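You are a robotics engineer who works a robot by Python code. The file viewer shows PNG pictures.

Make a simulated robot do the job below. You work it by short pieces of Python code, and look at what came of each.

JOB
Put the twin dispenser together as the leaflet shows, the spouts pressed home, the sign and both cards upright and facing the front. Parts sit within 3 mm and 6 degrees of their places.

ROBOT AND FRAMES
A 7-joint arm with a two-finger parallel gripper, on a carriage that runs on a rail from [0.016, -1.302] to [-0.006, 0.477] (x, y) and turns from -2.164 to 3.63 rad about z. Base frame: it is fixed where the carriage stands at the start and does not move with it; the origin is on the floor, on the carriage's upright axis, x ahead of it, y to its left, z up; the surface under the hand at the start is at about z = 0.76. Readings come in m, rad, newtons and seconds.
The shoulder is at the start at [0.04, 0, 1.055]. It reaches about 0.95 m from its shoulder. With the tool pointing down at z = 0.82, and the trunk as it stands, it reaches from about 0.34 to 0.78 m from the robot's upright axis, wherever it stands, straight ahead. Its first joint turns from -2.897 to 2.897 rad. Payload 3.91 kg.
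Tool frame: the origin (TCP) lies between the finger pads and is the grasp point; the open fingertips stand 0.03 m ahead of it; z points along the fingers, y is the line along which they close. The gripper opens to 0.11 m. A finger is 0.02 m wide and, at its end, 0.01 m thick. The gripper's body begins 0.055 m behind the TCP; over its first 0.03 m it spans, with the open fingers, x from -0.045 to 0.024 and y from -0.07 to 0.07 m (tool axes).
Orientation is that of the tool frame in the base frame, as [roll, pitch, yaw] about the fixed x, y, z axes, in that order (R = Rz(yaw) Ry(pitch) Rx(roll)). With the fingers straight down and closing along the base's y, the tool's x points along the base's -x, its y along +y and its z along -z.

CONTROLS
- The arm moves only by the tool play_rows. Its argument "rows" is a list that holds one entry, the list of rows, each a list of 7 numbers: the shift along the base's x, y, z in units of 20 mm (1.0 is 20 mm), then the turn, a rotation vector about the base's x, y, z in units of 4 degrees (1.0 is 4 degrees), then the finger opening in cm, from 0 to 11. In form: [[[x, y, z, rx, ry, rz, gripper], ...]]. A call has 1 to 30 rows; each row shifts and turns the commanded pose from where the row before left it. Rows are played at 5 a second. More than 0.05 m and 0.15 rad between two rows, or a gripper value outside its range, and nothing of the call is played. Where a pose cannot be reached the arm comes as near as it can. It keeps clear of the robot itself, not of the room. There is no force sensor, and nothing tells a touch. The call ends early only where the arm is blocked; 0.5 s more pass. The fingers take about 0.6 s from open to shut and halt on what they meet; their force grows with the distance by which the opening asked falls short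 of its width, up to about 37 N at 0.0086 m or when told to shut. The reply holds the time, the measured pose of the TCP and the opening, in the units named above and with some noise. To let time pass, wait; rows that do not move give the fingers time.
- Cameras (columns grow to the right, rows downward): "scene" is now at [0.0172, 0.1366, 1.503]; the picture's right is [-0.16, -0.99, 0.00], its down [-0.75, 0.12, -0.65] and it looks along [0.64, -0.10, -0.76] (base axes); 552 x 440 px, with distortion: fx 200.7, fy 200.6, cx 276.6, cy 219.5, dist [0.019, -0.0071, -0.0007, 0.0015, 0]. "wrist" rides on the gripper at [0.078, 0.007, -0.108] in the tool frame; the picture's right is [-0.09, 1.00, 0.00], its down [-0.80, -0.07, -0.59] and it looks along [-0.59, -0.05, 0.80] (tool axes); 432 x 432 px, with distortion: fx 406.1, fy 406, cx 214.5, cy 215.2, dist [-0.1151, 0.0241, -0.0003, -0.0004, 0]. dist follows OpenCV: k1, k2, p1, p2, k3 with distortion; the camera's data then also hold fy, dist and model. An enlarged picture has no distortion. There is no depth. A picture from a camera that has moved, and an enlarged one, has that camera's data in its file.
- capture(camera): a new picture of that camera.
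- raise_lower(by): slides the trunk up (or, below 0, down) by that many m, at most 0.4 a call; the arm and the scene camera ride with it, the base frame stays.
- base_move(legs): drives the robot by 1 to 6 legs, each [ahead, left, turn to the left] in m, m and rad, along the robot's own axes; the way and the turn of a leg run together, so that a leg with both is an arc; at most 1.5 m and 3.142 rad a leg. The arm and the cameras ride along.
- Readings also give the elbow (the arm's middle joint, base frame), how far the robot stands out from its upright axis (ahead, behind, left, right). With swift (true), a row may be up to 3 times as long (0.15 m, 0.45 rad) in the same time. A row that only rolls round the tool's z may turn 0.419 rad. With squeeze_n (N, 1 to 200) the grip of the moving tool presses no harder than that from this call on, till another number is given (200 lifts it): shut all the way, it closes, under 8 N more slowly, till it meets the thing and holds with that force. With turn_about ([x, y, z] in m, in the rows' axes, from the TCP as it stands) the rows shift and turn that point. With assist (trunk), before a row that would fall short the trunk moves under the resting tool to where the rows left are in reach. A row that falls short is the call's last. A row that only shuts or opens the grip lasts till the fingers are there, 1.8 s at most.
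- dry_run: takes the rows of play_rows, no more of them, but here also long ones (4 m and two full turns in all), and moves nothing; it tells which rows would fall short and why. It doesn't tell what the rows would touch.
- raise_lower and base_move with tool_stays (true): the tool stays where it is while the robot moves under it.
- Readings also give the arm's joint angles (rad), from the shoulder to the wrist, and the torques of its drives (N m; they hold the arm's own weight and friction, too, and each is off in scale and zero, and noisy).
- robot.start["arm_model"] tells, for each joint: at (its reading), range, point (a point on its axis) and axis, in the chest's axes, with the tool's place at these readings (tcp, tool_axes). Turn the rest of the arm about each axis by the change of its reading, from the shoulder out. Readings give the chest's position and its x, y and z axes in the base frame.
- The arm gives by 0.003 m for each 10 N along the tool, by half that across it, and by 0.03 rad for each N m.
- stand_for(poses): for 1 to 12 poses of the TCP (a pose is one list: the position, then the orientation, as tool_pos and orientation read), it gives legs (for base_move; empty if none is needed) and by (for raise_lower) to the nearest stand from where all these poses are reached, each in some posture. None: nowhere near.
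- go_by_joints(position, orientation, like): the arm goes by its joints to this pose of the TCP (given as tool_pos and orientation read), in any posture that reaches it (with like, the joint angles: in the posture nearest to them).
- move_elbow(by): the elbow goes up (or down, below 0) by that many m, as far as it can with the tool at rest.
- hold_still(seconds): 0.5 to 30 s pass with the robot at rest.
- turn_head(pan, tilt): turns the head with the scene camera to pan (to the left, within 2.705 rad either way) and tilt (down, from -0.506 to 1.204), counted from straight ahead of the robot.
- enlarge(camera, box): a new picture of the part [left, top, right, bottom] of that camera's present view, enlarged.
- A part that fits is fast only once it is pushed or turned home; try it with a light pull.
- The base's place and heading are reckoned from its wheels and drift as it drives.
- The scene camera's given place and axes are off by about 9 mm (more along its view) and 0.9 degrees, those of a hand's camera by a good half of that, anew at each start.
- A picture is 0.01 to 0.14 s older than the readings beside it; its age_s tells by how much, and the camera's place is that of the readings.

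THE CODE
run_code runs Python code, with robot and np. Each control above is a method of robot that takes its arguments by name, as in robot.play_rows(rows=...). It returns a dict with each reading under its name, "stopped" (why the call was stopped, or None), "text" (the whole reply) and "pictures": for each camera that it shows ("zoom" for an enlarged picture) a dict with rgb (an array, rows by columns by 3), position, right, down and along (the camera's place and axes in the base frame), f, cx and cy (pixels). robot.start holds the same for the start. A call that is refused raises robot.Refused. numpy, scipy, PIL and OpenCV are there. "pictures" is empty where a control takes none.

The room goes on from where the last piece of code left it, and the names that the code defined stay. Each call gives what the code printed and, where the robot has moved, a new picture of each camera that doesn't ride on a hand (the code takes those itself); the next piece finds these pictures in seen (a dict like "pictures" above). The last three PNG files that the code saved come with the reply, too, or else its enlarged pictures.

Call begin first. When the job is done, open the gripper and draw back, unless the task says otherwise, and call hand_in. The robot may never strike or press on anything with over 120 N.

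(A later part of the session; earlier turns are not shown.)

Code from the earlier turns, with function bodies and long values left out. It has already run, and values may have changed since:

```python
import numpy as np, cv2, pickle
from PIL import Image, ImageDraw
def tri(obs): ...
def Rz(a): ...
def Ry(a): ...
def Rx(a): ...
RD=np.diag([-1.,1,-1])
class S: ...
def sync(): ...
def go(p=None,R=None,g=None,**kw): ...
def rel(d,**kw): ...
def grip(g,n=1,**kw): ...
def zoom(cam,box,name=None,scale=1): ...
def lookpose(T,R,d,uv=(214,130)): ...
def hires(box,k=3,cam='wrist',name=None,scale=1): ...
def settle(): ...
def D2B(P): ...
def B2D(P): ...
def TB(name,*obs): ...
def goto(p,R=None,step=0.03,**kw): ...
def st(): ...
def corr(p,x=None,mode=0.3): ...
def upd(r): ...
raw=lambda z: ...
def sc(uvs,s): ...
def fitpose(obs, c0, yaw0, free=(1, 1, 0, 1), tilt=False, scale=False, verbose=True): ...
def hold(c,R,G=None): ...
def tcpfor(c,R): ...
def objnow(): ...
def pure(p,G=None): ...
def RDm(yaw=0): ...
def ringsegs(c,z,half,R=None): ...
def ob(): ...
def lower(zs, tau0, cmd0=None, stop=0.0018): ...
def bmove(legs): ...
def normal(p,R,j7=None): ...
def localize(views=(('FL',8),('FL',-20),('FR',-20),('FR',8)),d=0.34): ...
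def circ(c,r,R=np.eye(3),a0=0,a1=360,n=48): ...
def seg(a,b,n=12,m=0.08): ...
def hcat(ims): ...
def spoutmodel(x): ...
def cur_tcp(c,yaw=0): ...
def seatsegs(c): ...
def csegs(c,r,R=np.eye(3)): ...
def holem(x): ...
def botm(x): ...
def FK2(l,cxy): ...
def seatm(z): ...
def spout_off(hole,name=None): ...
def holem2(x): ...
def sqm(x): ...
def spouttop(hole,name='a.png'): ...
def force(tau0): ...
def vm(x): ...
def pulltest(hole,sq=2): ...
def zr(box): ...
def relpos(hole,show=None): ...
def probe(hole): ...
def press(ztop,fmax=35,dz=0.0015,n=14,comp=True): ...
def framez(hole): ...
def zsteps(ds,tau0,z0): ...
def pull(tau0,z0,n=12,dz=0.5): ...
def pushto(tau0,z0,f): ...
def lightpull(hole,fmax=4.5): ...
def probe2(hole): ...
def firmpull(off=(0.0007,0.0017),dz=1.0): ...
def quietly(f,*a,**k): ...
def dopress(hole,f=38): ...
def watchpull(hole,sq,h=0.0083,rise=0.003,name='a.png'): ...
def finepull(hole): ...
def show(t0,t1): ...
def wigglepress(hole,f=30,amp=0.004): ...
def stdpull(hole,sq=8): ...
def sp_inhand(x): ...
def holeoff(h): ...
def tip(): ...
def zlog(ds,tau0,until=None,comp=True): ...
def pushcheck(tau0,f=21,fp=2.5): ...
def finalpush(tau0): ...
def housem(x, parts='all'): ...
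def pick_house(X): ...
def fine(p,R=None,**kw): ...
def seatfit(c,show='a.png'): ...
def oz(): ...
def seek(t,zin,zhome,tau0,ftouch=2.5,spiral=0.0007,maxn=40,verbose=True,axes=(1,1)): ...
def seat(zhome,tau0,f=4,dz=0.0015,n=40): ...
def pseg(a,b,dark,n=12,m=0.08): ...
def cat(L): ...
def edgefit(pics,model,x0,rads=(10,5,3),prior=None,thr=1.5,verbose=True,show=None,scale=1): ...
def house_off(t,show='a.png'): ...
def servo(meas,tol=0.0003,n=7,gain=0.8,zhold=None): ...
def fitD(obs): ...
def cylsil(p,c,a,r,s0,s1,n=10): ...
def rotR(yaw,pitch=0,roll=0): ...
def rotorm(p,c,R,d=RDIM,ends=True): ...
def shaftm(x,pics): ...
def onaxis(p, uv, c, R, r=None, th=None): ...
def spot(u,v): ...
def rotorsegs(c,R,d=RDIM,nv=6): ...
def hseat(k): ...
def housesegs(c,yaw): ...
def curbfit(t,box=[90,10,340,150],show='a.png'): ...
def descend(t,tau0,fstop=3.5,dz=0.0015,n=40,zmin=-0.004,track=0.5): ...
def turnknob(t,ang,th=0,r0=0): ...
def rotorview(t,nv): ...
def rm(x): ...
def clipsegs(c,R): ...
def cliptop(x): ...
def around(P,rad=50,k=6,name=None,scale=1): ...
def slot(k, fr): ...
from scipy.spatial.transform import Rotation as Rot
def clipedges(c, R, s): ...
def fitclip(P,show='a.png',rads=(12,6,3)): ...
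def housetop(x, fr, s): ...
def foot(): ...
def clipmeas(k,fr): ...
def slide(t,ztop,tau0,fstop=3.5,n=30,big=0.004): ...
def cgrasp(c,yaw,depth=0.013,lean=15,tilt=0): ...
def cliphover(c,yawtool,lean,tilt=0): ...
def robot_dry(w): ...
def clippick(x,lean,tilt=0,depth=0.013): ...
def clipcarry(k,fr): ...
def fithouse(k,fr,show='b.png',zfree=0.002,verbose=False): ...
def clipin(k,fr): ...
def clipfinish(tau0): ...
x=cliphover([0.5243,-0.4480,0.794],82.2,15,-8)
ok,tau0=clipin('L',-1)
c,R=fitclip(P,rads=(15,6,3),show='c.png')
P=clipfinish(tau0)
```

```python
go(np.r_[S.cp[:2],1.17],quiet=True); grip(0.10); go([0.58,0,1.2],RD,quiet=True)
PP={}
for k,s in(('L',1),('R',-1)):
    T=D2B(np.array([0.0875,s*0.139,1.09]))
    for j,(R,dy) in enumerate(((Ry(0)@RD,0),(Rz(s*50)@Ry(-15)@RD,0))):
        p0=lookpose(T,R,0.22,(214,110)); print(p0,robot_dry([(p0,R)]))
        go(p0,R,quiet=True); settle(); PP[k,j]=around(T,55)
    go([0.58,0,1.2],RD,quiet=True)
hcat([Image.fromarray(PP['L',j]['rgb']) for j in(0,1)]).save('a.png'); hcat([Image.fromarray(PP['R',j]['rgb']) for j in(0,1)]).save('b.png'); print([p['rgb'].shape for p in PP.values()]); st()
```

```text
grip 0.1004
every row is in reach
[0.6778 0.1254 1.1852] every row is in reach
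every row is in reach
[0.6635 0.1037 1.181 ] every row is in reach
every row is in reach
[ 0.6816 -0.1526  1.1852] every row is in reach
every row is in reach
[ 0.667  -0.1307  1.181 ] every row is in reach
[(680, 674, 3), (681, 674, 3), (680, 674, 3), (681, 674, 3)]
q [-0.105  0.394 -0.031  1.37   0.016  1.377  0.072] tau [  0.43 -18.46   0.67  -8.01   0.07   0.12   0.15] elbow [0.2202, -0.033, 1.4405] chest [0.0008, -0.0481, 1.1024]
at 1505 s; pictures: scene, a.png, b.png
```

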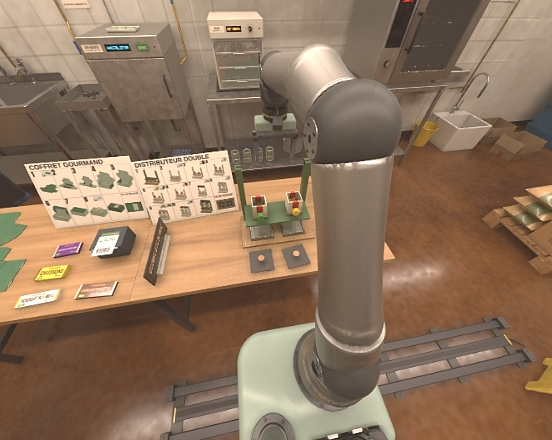

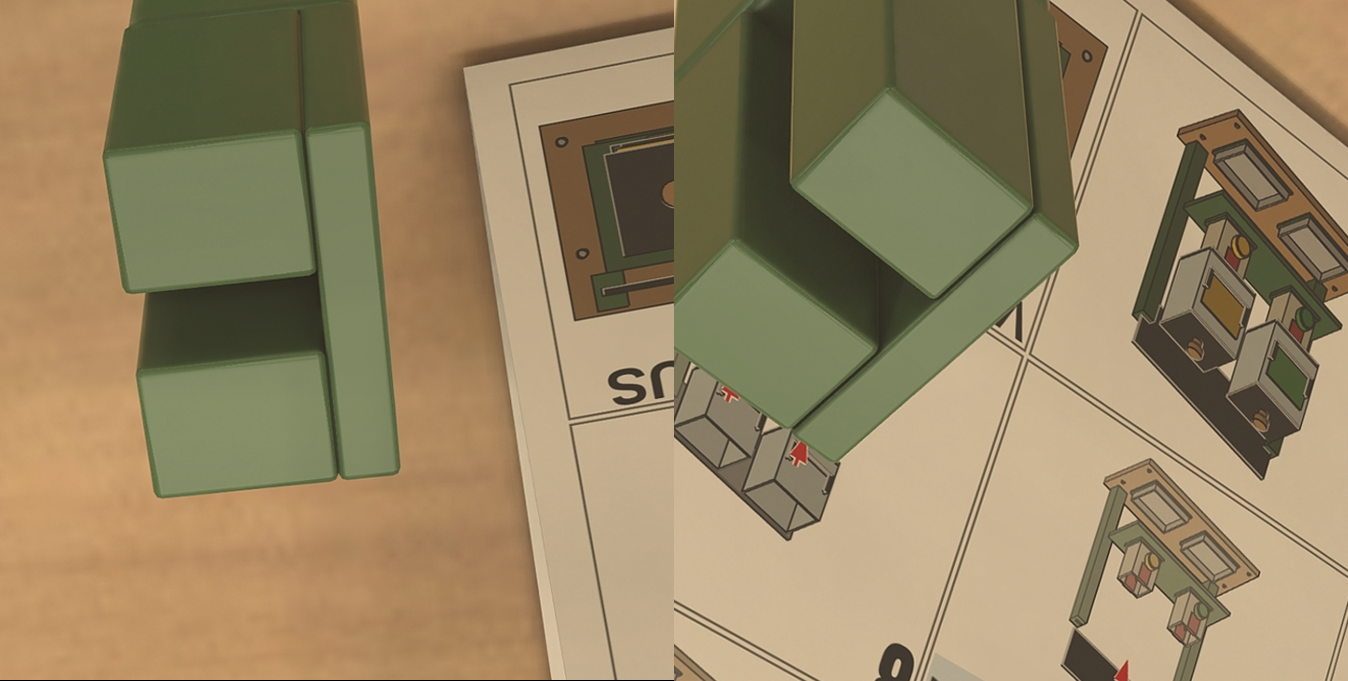

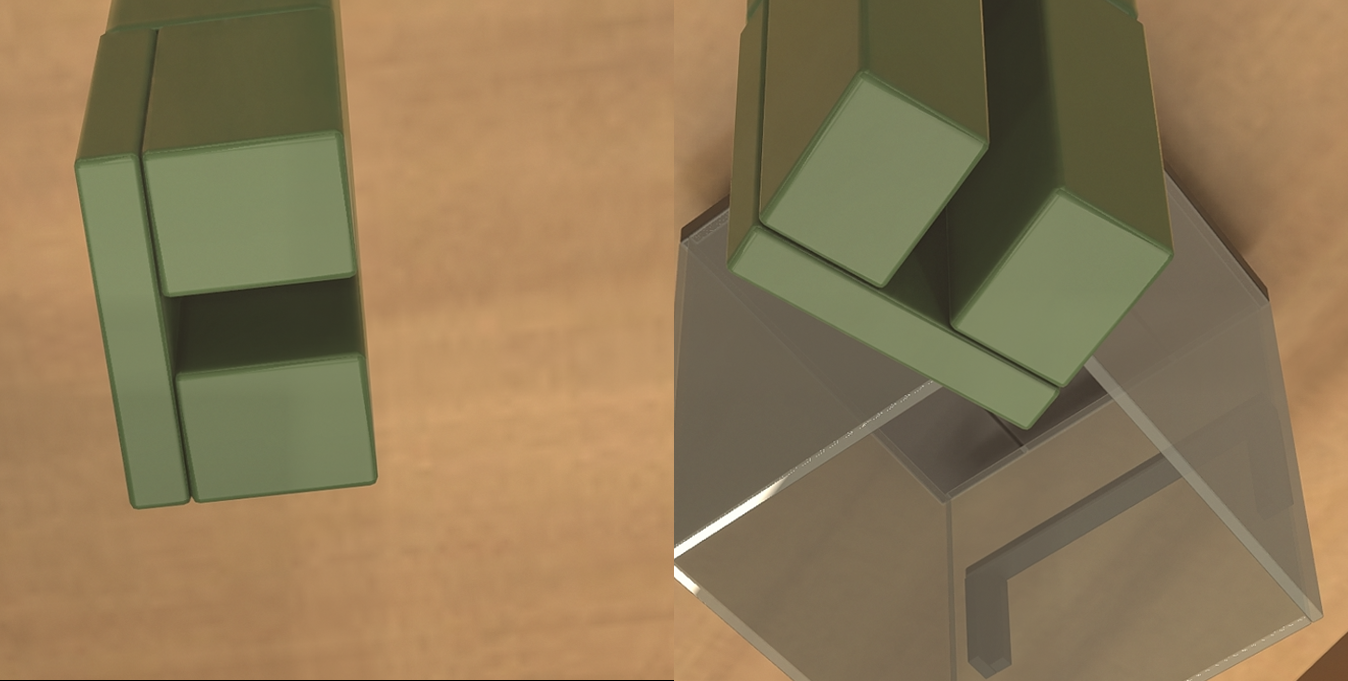

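```python
L0,L1,R0_,R1_=PP['L',0],PP['L',1],PP['R',0],PP['R',1]
for nm,a,b in [('front inner',(104,152),(216,87)),('front outer',(302,129),(359,207)),('slotF inner',(127,293),(116,184)),('slotF outer',(316,274),(260,300)),('slotR inner',(137,370),(61,239)),('slotR outer',(326,351),(204,350)),('end F',(370,122),(405,246)),('end R',(400,473),(158,464))]:
    X,e=tri([(L0,a),(L1,b)]); print('L',nm,np.round(B2D(X)*1000,1),np.round(e[0],1))
for nm,a,b in [('front inner',(342,130),(191,69)),('front outer',(142,150),(85,221)),('slotF inner',(357,276),(315,143)),('slotF outer',(166,296),(207,289)),('slotR inner',(365,353),(386,187)),('slotR outer',(176,372),(276,326)),('end F',(75,161),(53,266)),('end R',(131,509),(354,430))]:
    X,e=tri([(R0_,a),(R1_,b)]); print('R',nm,np.round(B2D(X)*1000,1),np.round(e[0],1))
def postm(x,s):  # x: slot end point (x,y,z), yaw, half gap, half depth, slot length, plate
    R=Rz(x[3]); c=np.array(x[:3]); P=lambda a,b,h=0:c+R@[a,s*b,h]; g,o,l,e=x[4:8]; L=[]
    for k in(1,-1):
        L+=[seg(P(k*g,0),P(k*g,-l),10,0.1),seg(P(k*o,0),P(k*o,-l),10,0.1),seg(P(k*g,-l),P(k*o,-l),8,0.12),seg(P(k*g,0),P(k*o,0),6,0.12)]
    L+=[seg(P(-o,e),P(o,e),14)]
    return cat(L)
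```

```text
L front inner [  76.7  128.2 1080.7] [-0.3  4.2]
L front outer [  76.9  145.7 1080.1] [-0.5  4.6]
L slotF inner [  89.7  128.2 1080.3] [-0.4  4.2]
L slotF outer [  89.6  145.6 1080.8] [-0.5  4. ]
L slotR inner [  97.   128.1 1080.8] [-0.5  4.7]
L slotR outer [  97.2  145.7 1080.4] [-0.7  5.2]
L end F [  76.9  151.7 1079.9] [-0.5  4.5]
L end R [ 110.2  151.5 1080.4] [-0.8  5.3]
R front inner [  76.3 -128.4 1078.9] [-0.2 -2.5]
R front outer [  76.1 -146.1 1079.1] [-0.2 -1.9]
R slotF inner [  89.2 -128.4 1079.2] [-0.5 -4.8]
R slotF outer [  89.  -145.8 1079.9] [-0.5 -3.8]
R slotR inner [  96.6 -128.4 1079.5] [-0.3 -2.7]
R slotR outer [  96.5 -146.  1079.5] [-0.3 -2.3]
R end F [  76.4 -152.1 1078.5] [-0.5 -4. ]
R end R [ 109.9 -152.3 1079. ] [-0.5 -3.1]
at 1505 s; pictures: none, as the robot has not moved
```

```python
print(S.r['trunk travel left (down, up)'],S.base)
bmove([[0,0.24,0]])
go([0.52,0.45,1.12],RD,quiet=True)
R=RD
p0=lookpose([0.545,0.51,0.85],R,0.42,(214,135)); print(p0)
go(p0,R,quiet=True); settle(); G1=hires([60,0,370,270],4,name='a.png'); st()
```

```text
[-0.547, 0.043] [ 0.0029 -0.0461 -0.003 ]
None [-0.0002, 0.1903, 0.007] [-0.0025, 0.1895, 1.1028] [-0.0032, 0.1907, 1.1027] [-0.0028  0.1903] [0.5765 0.2386 1.2013]
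[0.4443 0.5186 1.1214]
q [-0.593  0.387  0.105  1.609 -0.042  1.147  0.707] tau [  0.37 -17.39   0.96  -7.87   0.     0.04   0.06] elbow [0.1844, 0.2935, 1.4393] chest [-0.0032, 0.1907, 1.1027]
at 1512 s; pictures: scene, a.png
```

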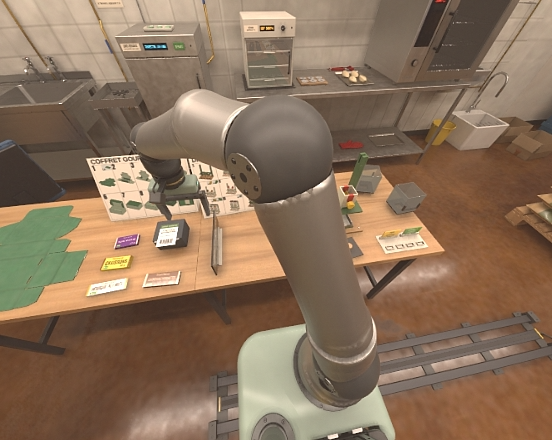

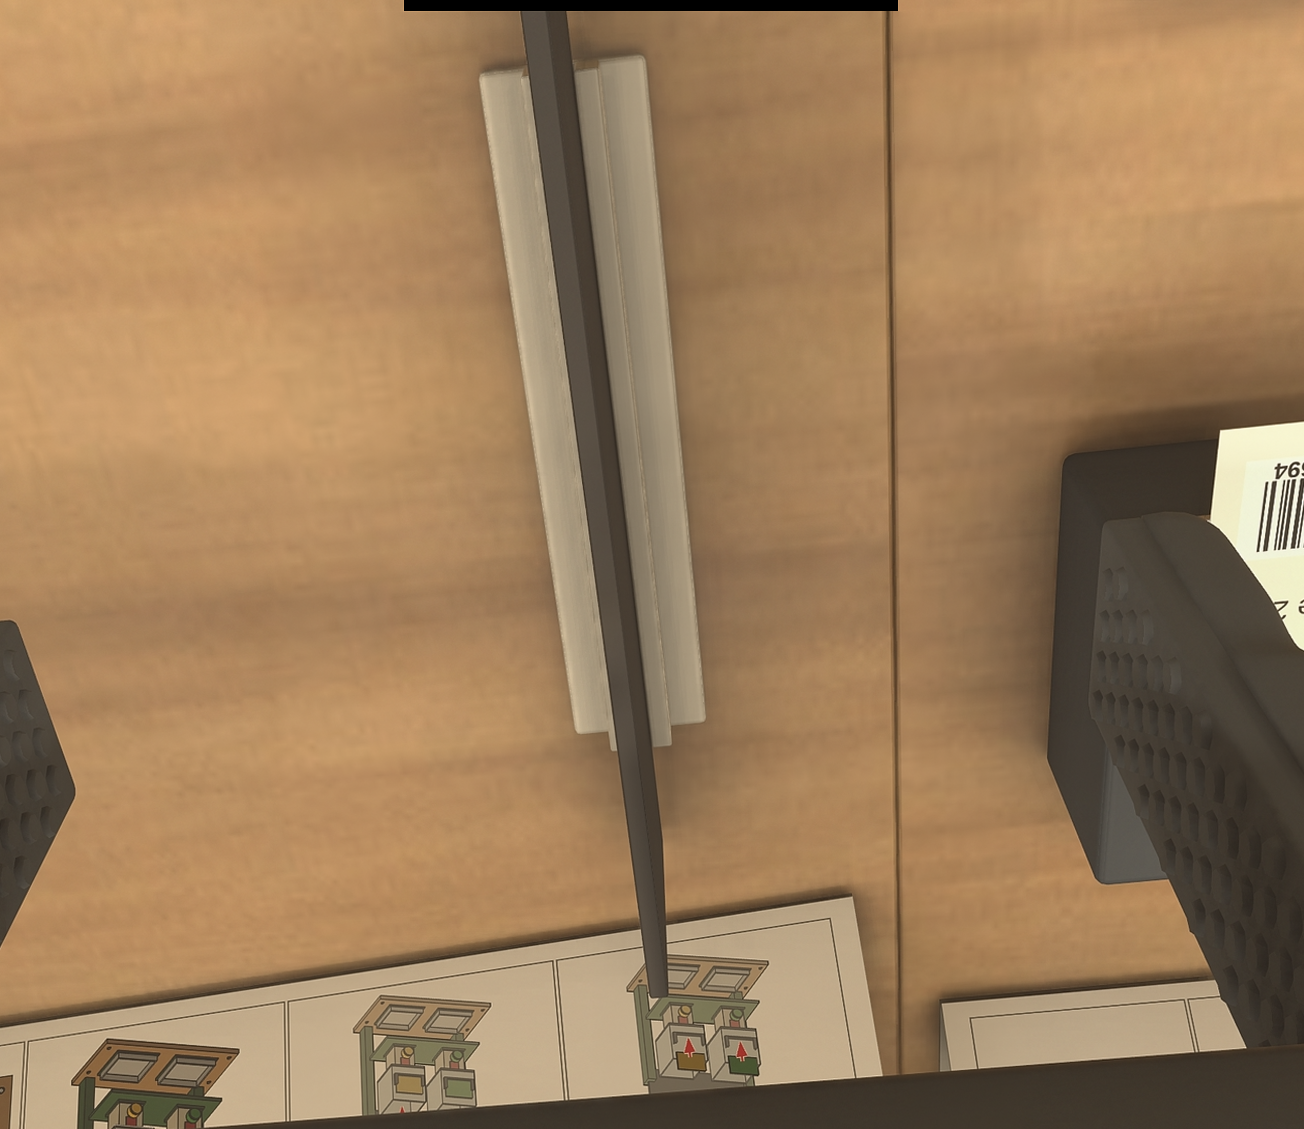

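```python
R=Rz(90)@Ry(-15)@RD
p0=lookpose([0.545,0.51,0.81],R,0.40,(214,90)); print(p0,robot_dry([(p0,R)]))
go(p0,R,quiet=True); settle(); G2=hires([20,0,412,190],3.5,name='a.png'); st()
go([0.5,0.45,1.12],RD,quiet=True)
R=Rz(-90)@Ry(-5)@RD
p0=lookpose([0.545,0.51,0.81],R,0.42,(214,90)); print(p0,robot_dry([(p0,R)]))
go(p0,R,quiet=True); settle(); G3=hires([20,0,412,190],3.5,name='b.png'); st()
```

```text
every row is in reach
[0.5406 0.3883 1.056 ] every row is in reach
q [ 0.058  0.501  0.445  1.698  0.052  0.897 -1.271] tau [  0.08 -18.75   2.85  -7.11   0.18  -0.05   0.15] elbow [0.2489, 0.1976, 1.4185] chest [-0.0032, 0.1907, 1.1027]
every row is in reach
[0.55   0.5953 1.0917] every row is in reach
q [-0.799  0.834 -0.241  0.956  0.11   1.421  2.187] tau [  0.16 -25.47  -0.98  -7.84  -0.09   0.03   0.07] elbow [0.2582, 0.4045, 1.3303] chest [-0.0032, 0.1907, 1.1027]
at 1524 s; pictures: scene, a.png, b.png
```

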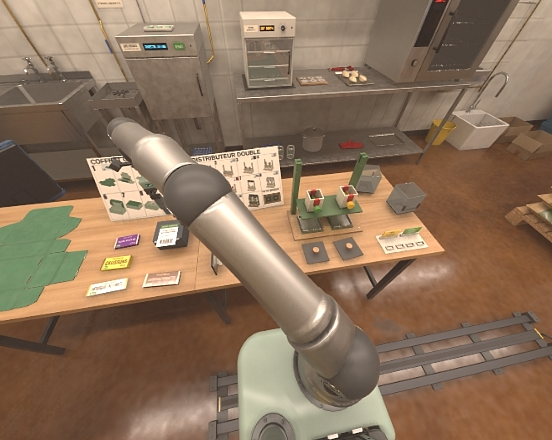

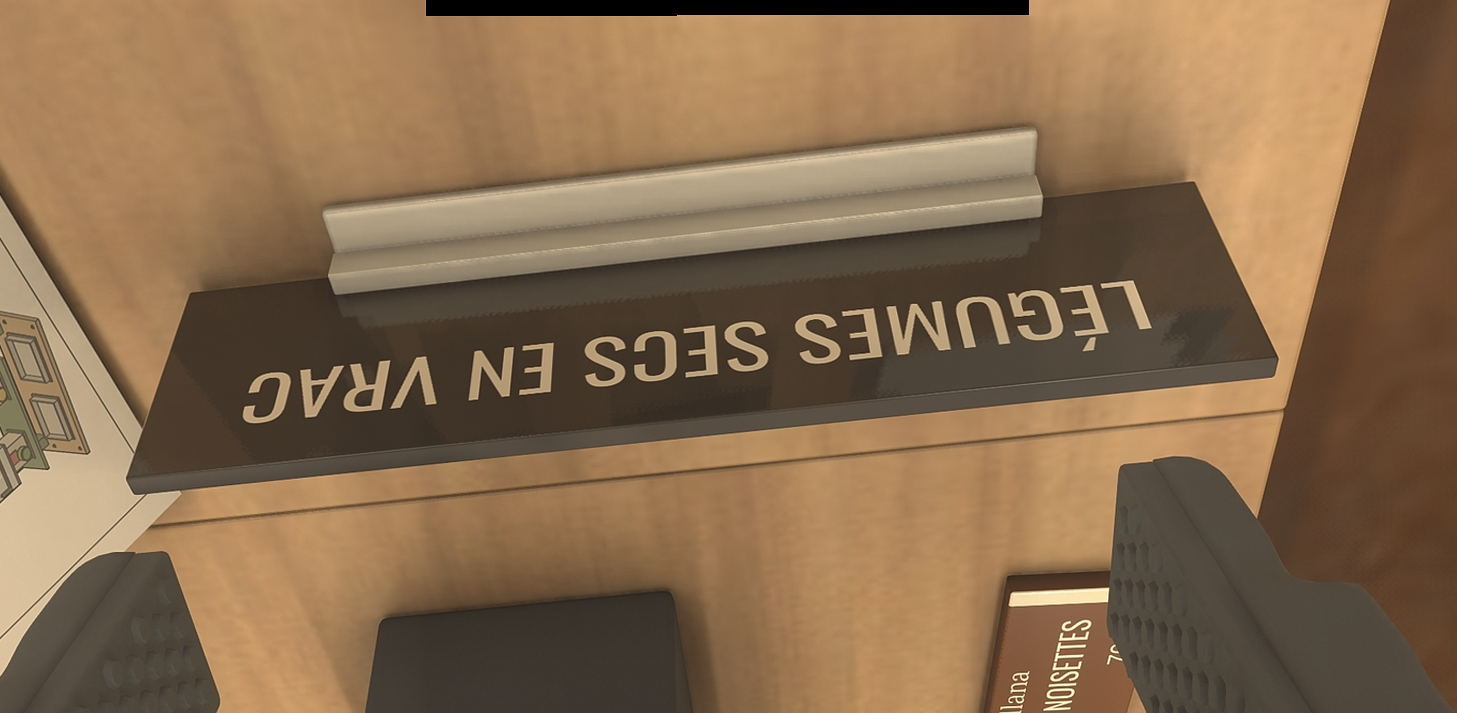

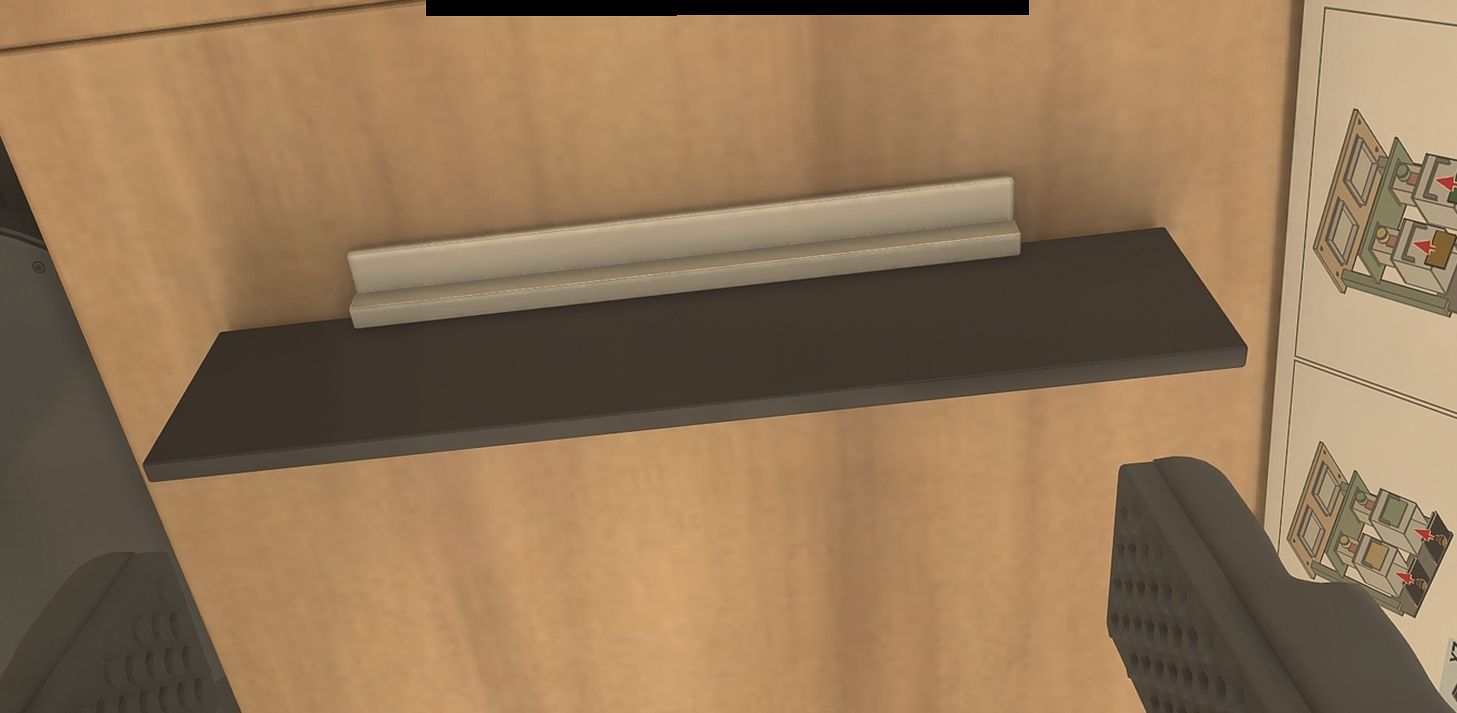

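```python
a=TB('far end -y',(G2,(127,475)),(G3,(1246,366))); b=TB('far end +y',(G2,(133,494)),(G3,(1248,348)))
c=TB('near end -y',(G2,(1279,359)),(G3,(150,482))); d=TB('near end +y',(G2,(1275,376)),(G3,(143,464)))
def signR(x): return Rz(x[3])@Rx(x[4])@Ry(x[5])
def signm(x,s):  # x: top centre, yaw, roll, pitch, L, T, H ; local x along length, s: side seen
    R=signR(x); c=np.array(x[:3]); L,T,H=x[6]/2,x[7]/2,x[8]; P=lambda a,b,h=0:c+R@[a,b,h]
    E=[seg(P(-L,-s*T),P(L,-s*T),30,0.02),seg(P(-L,s*T),P(L,s*T),30,0.02)]
    for k in(1,-1):
        E+=[seg(P(k*L,s*T),P(k*L,s*T,-H),12),seg(P(k*L,s*T,-H),P(k*0.105,s*T,-H),8),seg(P(k*L,-T),P(k*L,T),3,0.3)]
    return cat(E)
m=(a+b+c+d)/4; e=a+b-c-d
xs=edgefit([G2,G3],lambda x:[signm(x,-1),signm(x,1)],np.r_[m,np.degrees(np.arctan2(e[1],e[0])),0,0,np.linalg.norm(e)/2,0.0055,m[2]-0.764],rads=(8,4,2),prior=[0.002,0.002,0.002,1,2,0.3,0.003,0.001,0.004],show='a.png',scale=0.7)
print(np.round(xs,5).tolist())
```

```text
far end -y [687.8 508.1 849. ] [[-1.3, 0.3], [-1.3, -0.3]]
far end +y [687.7 513.3 850. ] [[0.6, -0.1], [0.6, 0.1]]
near end -y [399.5 505.2 849.6] [[-0.2, -0.0], [-0.2, 0.0]]
near end +y [399.3 510.3 849.3] [[-0.5, -0.1], [-0.5, 0.1]]
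fit [ 0.5434  0.5094  0.8494  0.6517 -0.036  -0.093   0.2878  0.0057  0.083 ] n 205 med mm 0.044 inl 0.94
[0.54344, 0.50945, 0.84935, 0.65172, -0.03597, -0.09305, 0.28779, 0.00575, 0.08297]
at 1524 s; pictures: a.png
```

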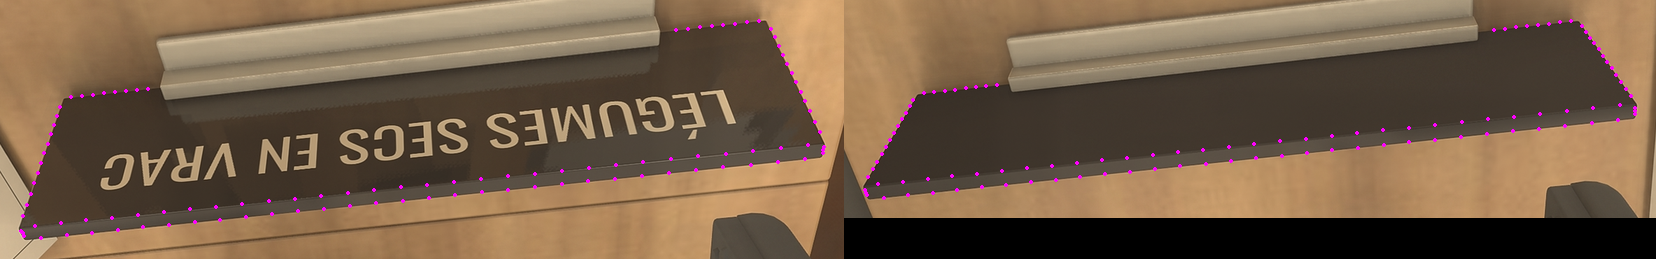

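```python
Rp=Rz(-90+0.79)@RD
go([0.54,0.45,1.18],Rp,quiet=True); go([0.58,0.25,1.2],Rp,quiet=True)
print(robot_dry([(D2B(np.array([0.0931,0,1.20])),Rp),(D2B(np.array([0.0931,0,1.13])),Rp)]))
PS={}
for k,s in(('L',1),('R',-1)):
    T=D2B(np.array([0.0931,s*0.14,1.08]))
    for j,(uv,d) in enumerate((((214,50),0.21),((214,200),0.25))):
        p0=lookpose(T,Rp,d,uv); r=robot_dry([(p0,Rp)]); assert 'every' in r
        go(p0,Rp,quiet=True); settle(); PS[k,j]=pure(around(T,50)); print(np.round(p0,3),S.q)
XP={}
for k,s in(('L',1),('R',-1)):
    x0=np.r_[D2B(np.array([0.0931,s*0.1458,1.080])),0.79,0.0037,0.0167,0.0175,0.006]
    XP[k]=edgefit([PS[k,0],PS[k,1]],lambda x:[postm(x,s)]*2,x0,rads=(25,12,6,3),prior=[0.002,0.002,0.002,1,0.0003,0.0003,0.0003,0.0003],show={'L':'a.png','R':'b.png'}[k],scale=1.3)
    print(k,np.round(B2D(XP[k][:3])*1000,1))
```

```text
would fall short: row 4 (row 4: the arm is stretched; short by 0.003 m and 0.0 rad; another posture of the arm reaches the last pose; with assist the robot looks for a place from which the rows are in reach)
would fall short: row 4 (row 4: the arm is stretched; short by 0.003 m and 0.0 rad; another posture of the arm reaches the last pose; with assist the robot looks for a place from which the rows are in reach)
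every row is in reach
[0.685 0.1   1.175] [ 0.003  0.794 -0.339  0.808  0.234  1.569  1.312]
every row is in reach
[0.691 0.189 1.178] [-0.127  0.792 -0.328  0.801  0.227  1.578  1.452]
would fall short: row 3, 4 (row 3: the arm is stretched; short by 0.047 m and 0.0 rad; no clear posture reaches the last pose from here; with assist the robot looks for a place from which the rows are in reach)
Traceback (most recent call last):
  File "code160", line 8, in <module>
    p0=lookpose(T,Rp,d,uv); r=robot_dry([(p0,Rp)]); assert 'every' in r
                                                           ^^^^^^^^^^^^
AssertionError
at 1531 s; pictures: scene, 3483_zoom.png, 3484_zoom.png, 3485_zoom.png
```

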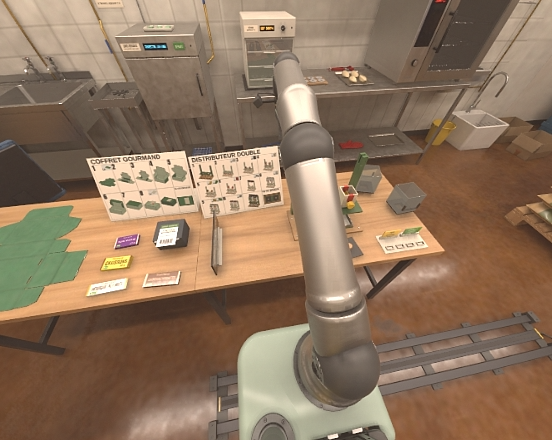

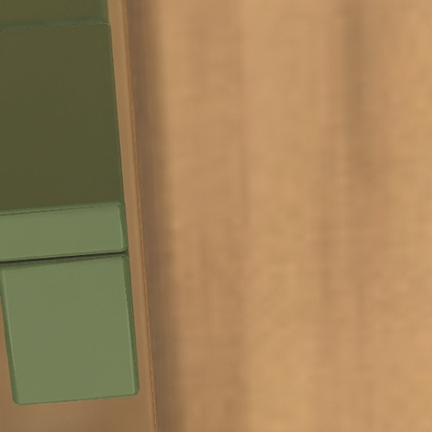

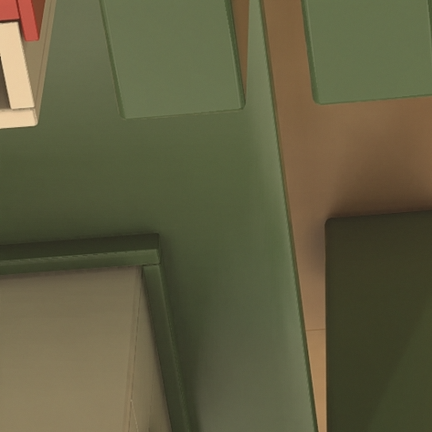

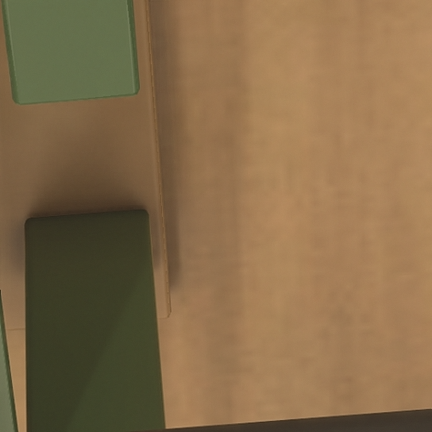

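```python
go([0.58,0.3,1.18],Rp,quiet=True); Rg=Rz(xs[3])@RD
go([0.5434,0.5094,1.05],Rg,quiet=True); normal(np.array([0.5434,0.5094,1.0]),Rg); grip(0.04)
goto(xs[:3]+[0,0,0.05],Rg)
G4=pure(hires([150,0,290,260],5))
def signtop(x,a=-0.06,b=0.06):
    R=Rz(x[3]); c=np.array(x[:3]); T=x[4]/2
    return cat([seg(c+R@[a,k*T,0],c+R@[b,k*T,0],30,0.0) for k in(1,-1)])
xt=edgefit([G4],lambda x:[signtop(x,-0.05,0.06)],np.r_[xs[:4],0.0055],rads=(20,8,4),prior=[0.00001,0.002,0.00001,1,0.0005],show='a.png',scale=0.9)
```

```text
byj [-0.3 -0.9 -0.1] [-0.13  0.03  0.08]
q [-0.545  0.703  0.023  1.438 -0.019  1.002  0.562] tau [  0.48 -23.08   0.65  -7.14  -0.07   0.04   0.14] elbow [0.2706, 0.3351, 1.3673] chest [-0.0032, 0.1907, 1.1029]
grip 0.0403
fine err [ 0.08 -0.89 -0.12] [-0.03  0.09  0.11] cmd off [-1.   0.7  1.1] w 0.0403
fit [0.5434 0.5083 0.8494 0.7405 0.0052] n 60 med mm 0.022 inl 1.0
at 1545 s; pictures: scene, a.png
```

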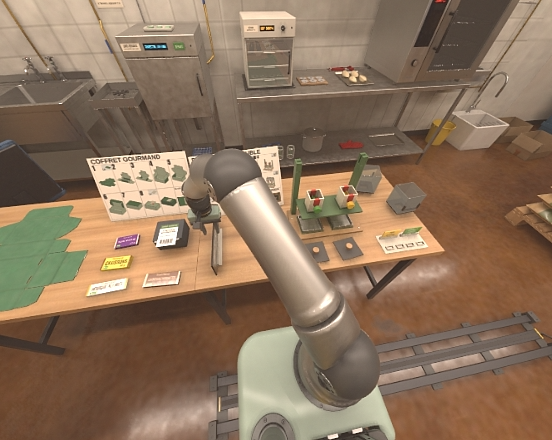

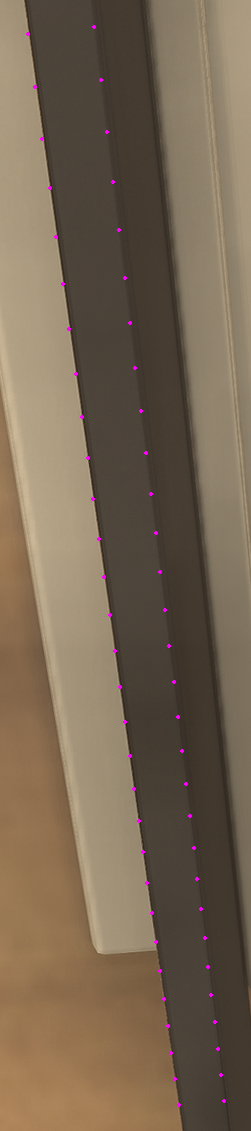

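```python
Rs=Rz(0.7); ends=[]; ims=[]
for k in(-1,1):
    E=np.array([0.5434,0.5085,0.8494])+Rs@[k*0.144,0,0]
    go(E+[0.02,0,0.07],Rg,quiet=True); settle(); P=pure(around(E,30))
    f=lambda x:[cat([seg(x[:3]+Rs@[0,-0.002,0],x[:3]+Rs@[0,0.002,0],8),seg(x[:3]+Rs@[0,-0.0027,0],x[:3]+Rs@[-k*0.008,-0.0027,0],8)])]
    e=edgefit([P],f,E,rads=(25,10,4),prior=[0.002,0.002,0.00001],show='c.png',scale=2); ends.append(e); ims.append(Image.open('c.png').copy())
hcat(ims).save('a.png'); print(np.mean(ends,0),np.linalg.norm(ends[1]-ends[0]))
go(xs[:3]+[0,0,0.05],Rg,quiet=True)
```

```text
fit [0.3988 0.5067 0.8494] n 16 med mm 0.02 inl 1.0
fit [0.6872 0.5097 0.8494] n 16 med mm 0.017 inl 1.0
[0.543  0.5082 0.8494] 0.2883244246094
at 1551 s; pictures: scene, c.png, a.png
```

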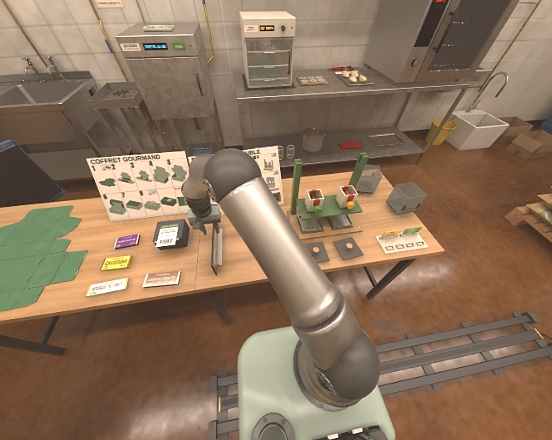

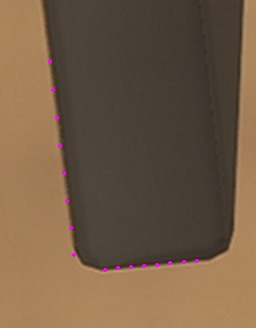

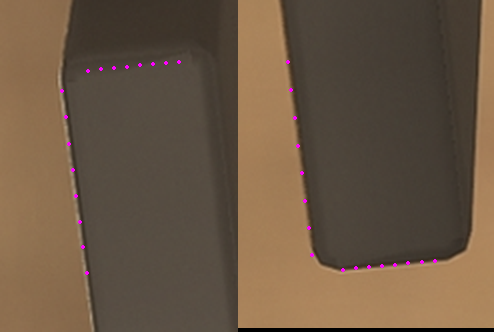

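```python
cs=np.array([0.5429,0.5085,0.8494]); Rg=Rz(0.7)@RD
grip(0.02); go(cs+[0,0,0.035],Rg,quiet=True); goto(cs-[0,0,0.008],Rg,step=0.015)
G0=(S.p.copy(),S.R.copy()); tau0=S.tau.copy()
grip(0.008); grip(0.0,squeeze_n=30); settle(); print(S.w,force(tau0))
hold(cs,Rz(0.7),G0); S.To[1]=-0.0002
for dz in(0.003,0.005,0.008,0.015): rel([0,0,dz],quiet=True); print(np.round(force(tau0),1))
rel([0,0,0.03],quiet=True); settle()
G5=pure(hires([150,0,290,260],5,name='a.png',scale=0.7)); z=zoom('scene',[170,200,270,290],'b.png',1.3)
```

```text
grip 0.0223
fine err [-0.15 -0.04  0.21] [-0.08 -0.05  0.11] cmd off [0. 0. 0.] w 0.0211
grip 0.0079
grip 0.0058
0.0058 [0.2129 0.3113 0.0549]
in hand [-0.2  0.  -7.8]
[-0.2 -0.9 -0.1]
[-0.2 -0.7  0.4]
[-0.4  0.1  0.8]
[-0.4 -0.5 -0.1]
at 1561 s; pictures: scene, a.png, b.png
```

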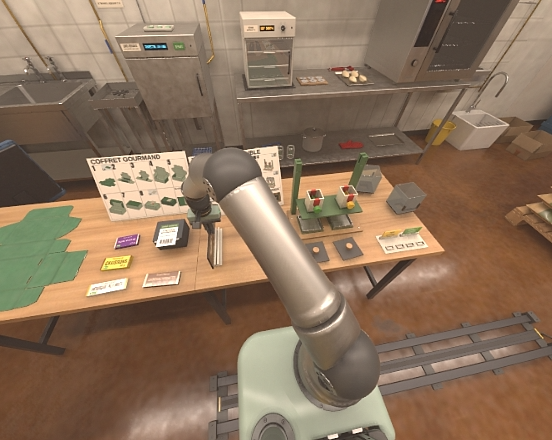

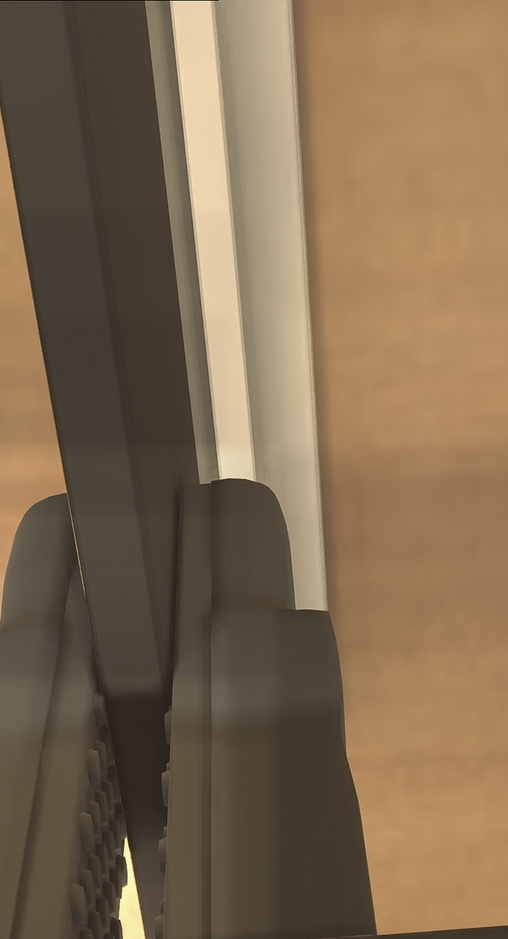

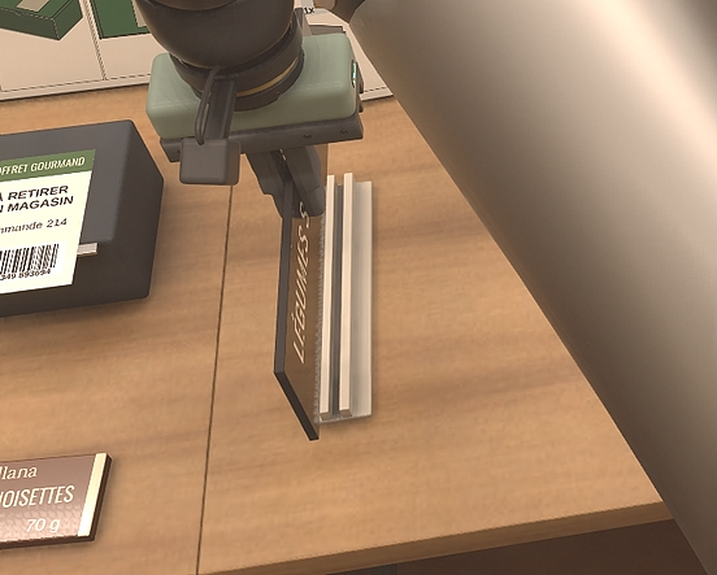

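```python
go([0.52,0.46,1.05],quiet=True); go([0.50,0.40,1.19],Rz(-45)@RD,quiet=True); go([0.55,0.19,1.19],Rz(-90+0.79)@RD,quiet=True)
bmove([[0,-0.19,0]])
r=robot.raise_lower(by=0.03); upd(r); settle(); sync(); st(); print(S.p,S.r['trunk travel left (down, up)'])
Rp=Rz(-90+0.79)@RD
normal(np.array([0.58,-0.01,1.20]),Rp)
print(robot_dry([(D2B(np.array([0.0931,0,1.18])),Rp),(D2B(np.array([0.0931,0,1.12])),Rp)]))
G6=pure(hires([0,0,432,260],3,name='a.png'))
```

```text
None [-0.0015, -0.0011, 0.004] [-0.0001, -0.0046, 1.1028] [-0.0004, -0.0061, 1.1022] [-0.0002 -0.0055] [ 0.5511 -0.0029  1.1922]
q [-0.288  0.333 -0.379  1.51   0.126  1.325  1.463] tau [  0.08 -17.08  -0.66  -8.41   0.01   0.01   0.11] elbow [0.1941, 0.0255, 1.4801] chest [-0.0003, -0.0062, 1.132]
[ 0.5511 -0.0038  1.2236] [-0.578, 0.012]
byj [-0.3  0.   0.5] [-0.09  0.27 -0.22]
q [-0.024  0.405 -0.051  1.443  0.019  1.299  1.538] tau [  0.19 -19.31   0.43  -8.41  -0.04   0.03   0.11] elbow [0.223, -0.0049, 1.4646] chest [-0.0003, -0.0062, 1.1325]
every row is in reach
every row is in reach
at 1573 s; pictures: scene, a.png
```

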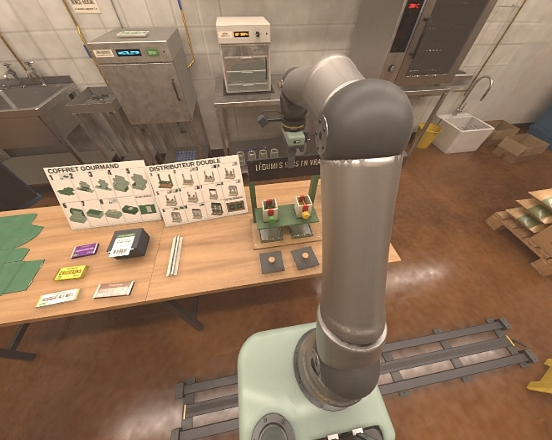

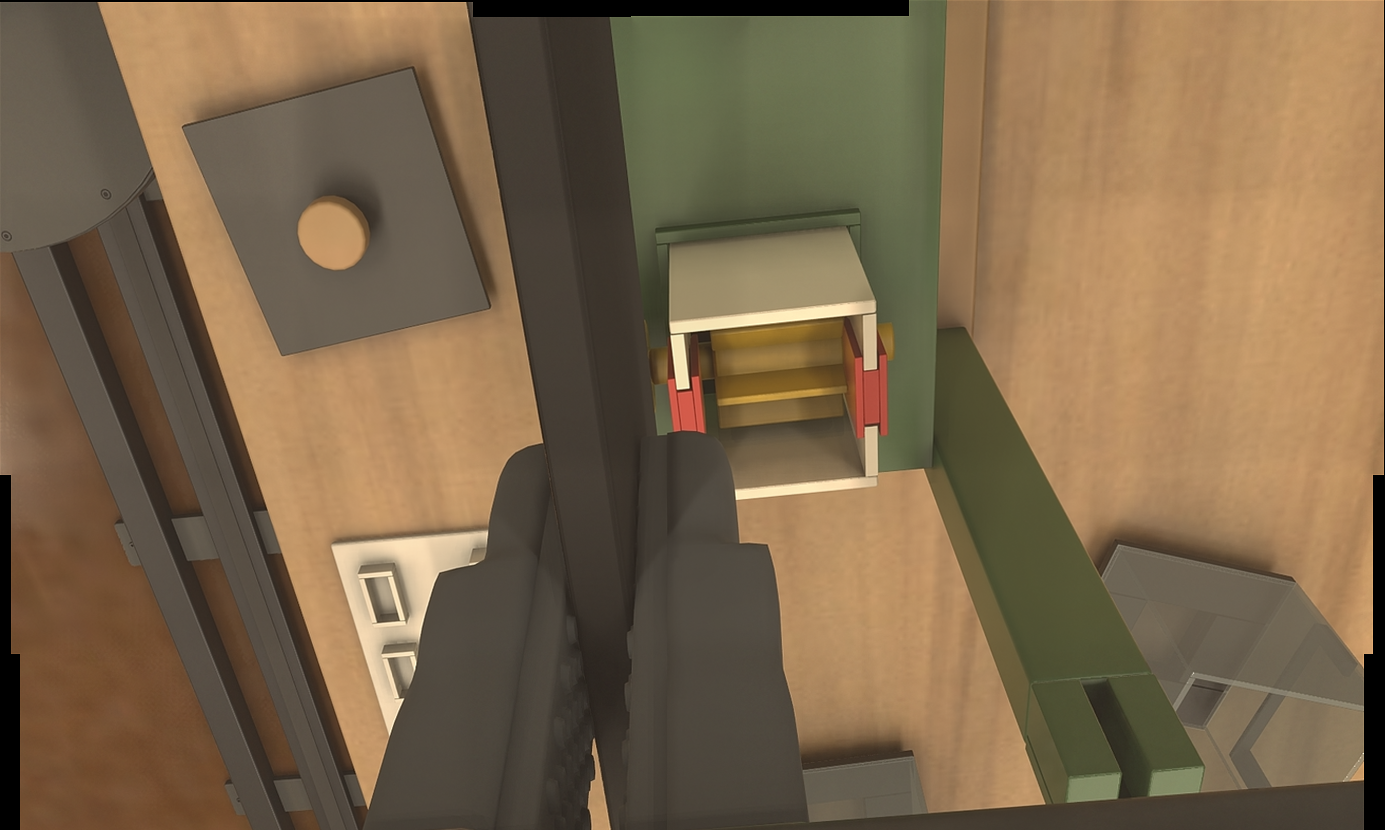

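```python
PS={}; XP={}
for k,s in(('L',1),('R',-1)):
    T=D2B(np.array([0.0931,s*0.14,1.08]))
    for j,dy in enumerate((0.06,-0.015) if k=='L' else (0.06,0.0)):
        p0=T+[-0.04,dy,0.095]; r=robot_dry([(p0,Rp)]); assert 'every' in r
        go(p0,Rp,quiet=True); settle(); PS[k,j]=pure(around(T,50)); print(np.round(p0,3),S.q)
    x0=np.r_[D2B(np.array([0.0931,s*0.1458,1.080])),0.79,0.0037,0.0167,0.0175,0.006]
    XP[k]=edgefit([PS[k,0],PS[k,1]],lambda x:[postm(x,s)]*2,x0,rads=(30,15,6,3),prior=[0.002,0.002,0.002,1,0.0003,0.0003,0.0003,0.0003],show={'L':'a.png','R':'b.png'}[k],scale=1.3)
    print(k,np.round(B2D(XP[k][:3])*1000,1))
go([0.64,-0.013,1.18],Rp,quiet=True)
```

```text
every row is in reach
[0.647 0.187 1.174] [-0.288  0.714  0.028  1.    -0.017  1.429  1.874]
every row is in reach
[0.647 0.112 1.174] [-0.182  0.648  0.009  1.117 -0.005  1.382  1.754]
fit [0.6877 0.1322 1.0781 0.7424 0.0035 0.0167 0.018  0.0053] n 141 med mm 0.048 inl 0.99
L [  93.7  145.4 1078.7]
every row is in reach
[ 0.651 -0.093  1.174] [ 0.119  0.642 -0.047  1.127  0.028  1.377  1.4  ]
every row is in reach
[ 0.651 -0.153  1.174] [ 0.204  0.682 -0.061  1.059  0.038  1.403  1.306]
fit [ 0.6913 -0.1594  1.0766  0.7833  0.0039  0.0173  0.0174  0.0061] n 143 med mm 0.029 inl 1.0
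R [  93.2 -146.2 1077.1]
at 1581 s; pictures: scene, a.png, b.png
```

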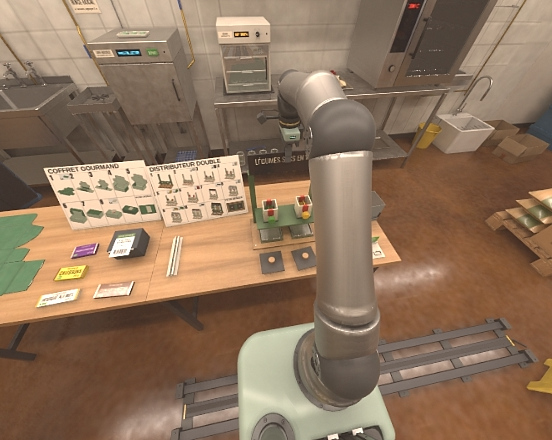

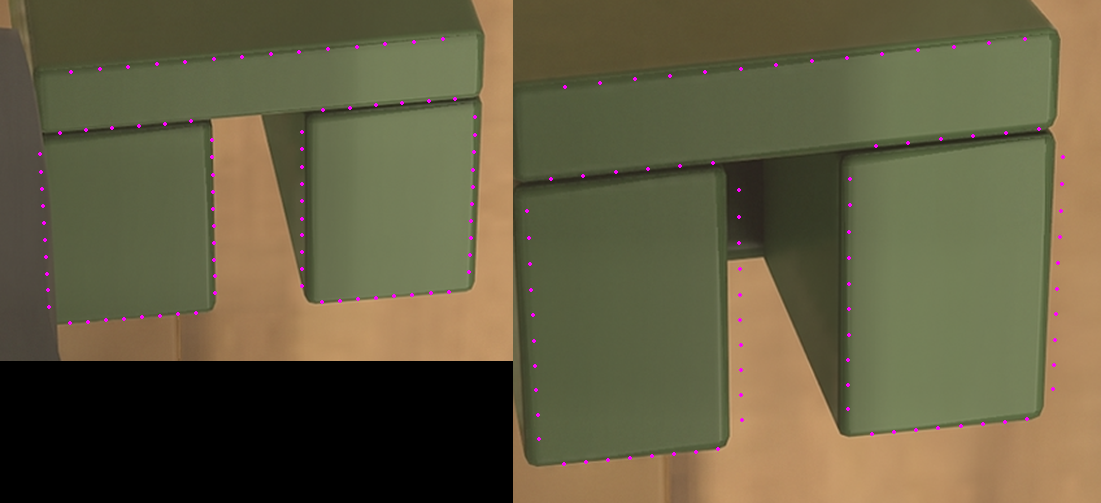

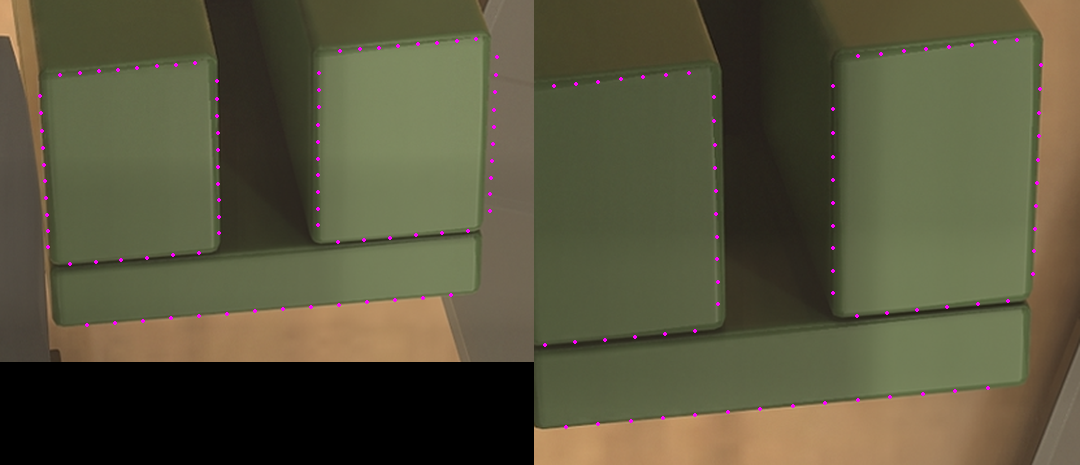

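```python
SH=0.0848; ST=0.006; SL=0.2885
def signin(c,R):
    P=lambda a,b,h=0:c+R@[a,b,h]
    return cat([seg(P(-0.062,-ST/2,-0.0004),P(-0.013,-ST/2,-0.0004),20,0),seg(P(-0.045,ST/2,-SH+0.0004),P(0.008,ST/2,-SH+0.0004),20,0),seg(P(-0.062,ST/2-0.0003,0),P(-0.013,ST/2-0.0003,0),20,0)])
def fitsign(show='a.png'):
    P=pure(hires([130,0,270,160],6)); c0,R0=P['tp']+P['tR']@S.To,P['tR']@S.Ro
    f=lambda x:(c0+R0@[0,x[0],x[1]],R0@Rot.from_rotvec(np.radians(x[2:])).as_matrix())
    x=edgefit([P],lambda x:[signin(*f(x))],np.zeros(5),rads=(12,6,3),prior=[0.0005,0.0001,0.3,0.03,0.3],show=show,scale=1)
    return f(x),P
(c,R),P=fitsign()
cS=D2B(np.array([0.0931,0.0,1.080]))
p,R=tcpfor(cS+[0,0,SH+0.012],Rz(0.79-90)); go(p,R,quiet=True); settle(); fine(p,R); st()
z=zoom('scene',[240,130,340,210],'b.png',2)
```

```text
fit [ 0.0001 -0.     -0.1562 -0.0006  0.0495] n 52 med mm 0.02 inl 1.0
fine err [-0.58  0.12 -0.14] [-0.04 -0.07 -0.18] cmd off [-0.5  0.  -0.3] w 0.0058
q [ 0.007  0.752 -0.017  0.955  0.01   1.435  1.541] tau [  0.71 -24.4    0.7   -8.7   -0.01   0.09   0.06] elbow [0.3314, -0.0068, 1.3835] chest [-0.0005, -0.0059, 1.1334]
at 1585 s; pictures: scene, a.png, b.png
```

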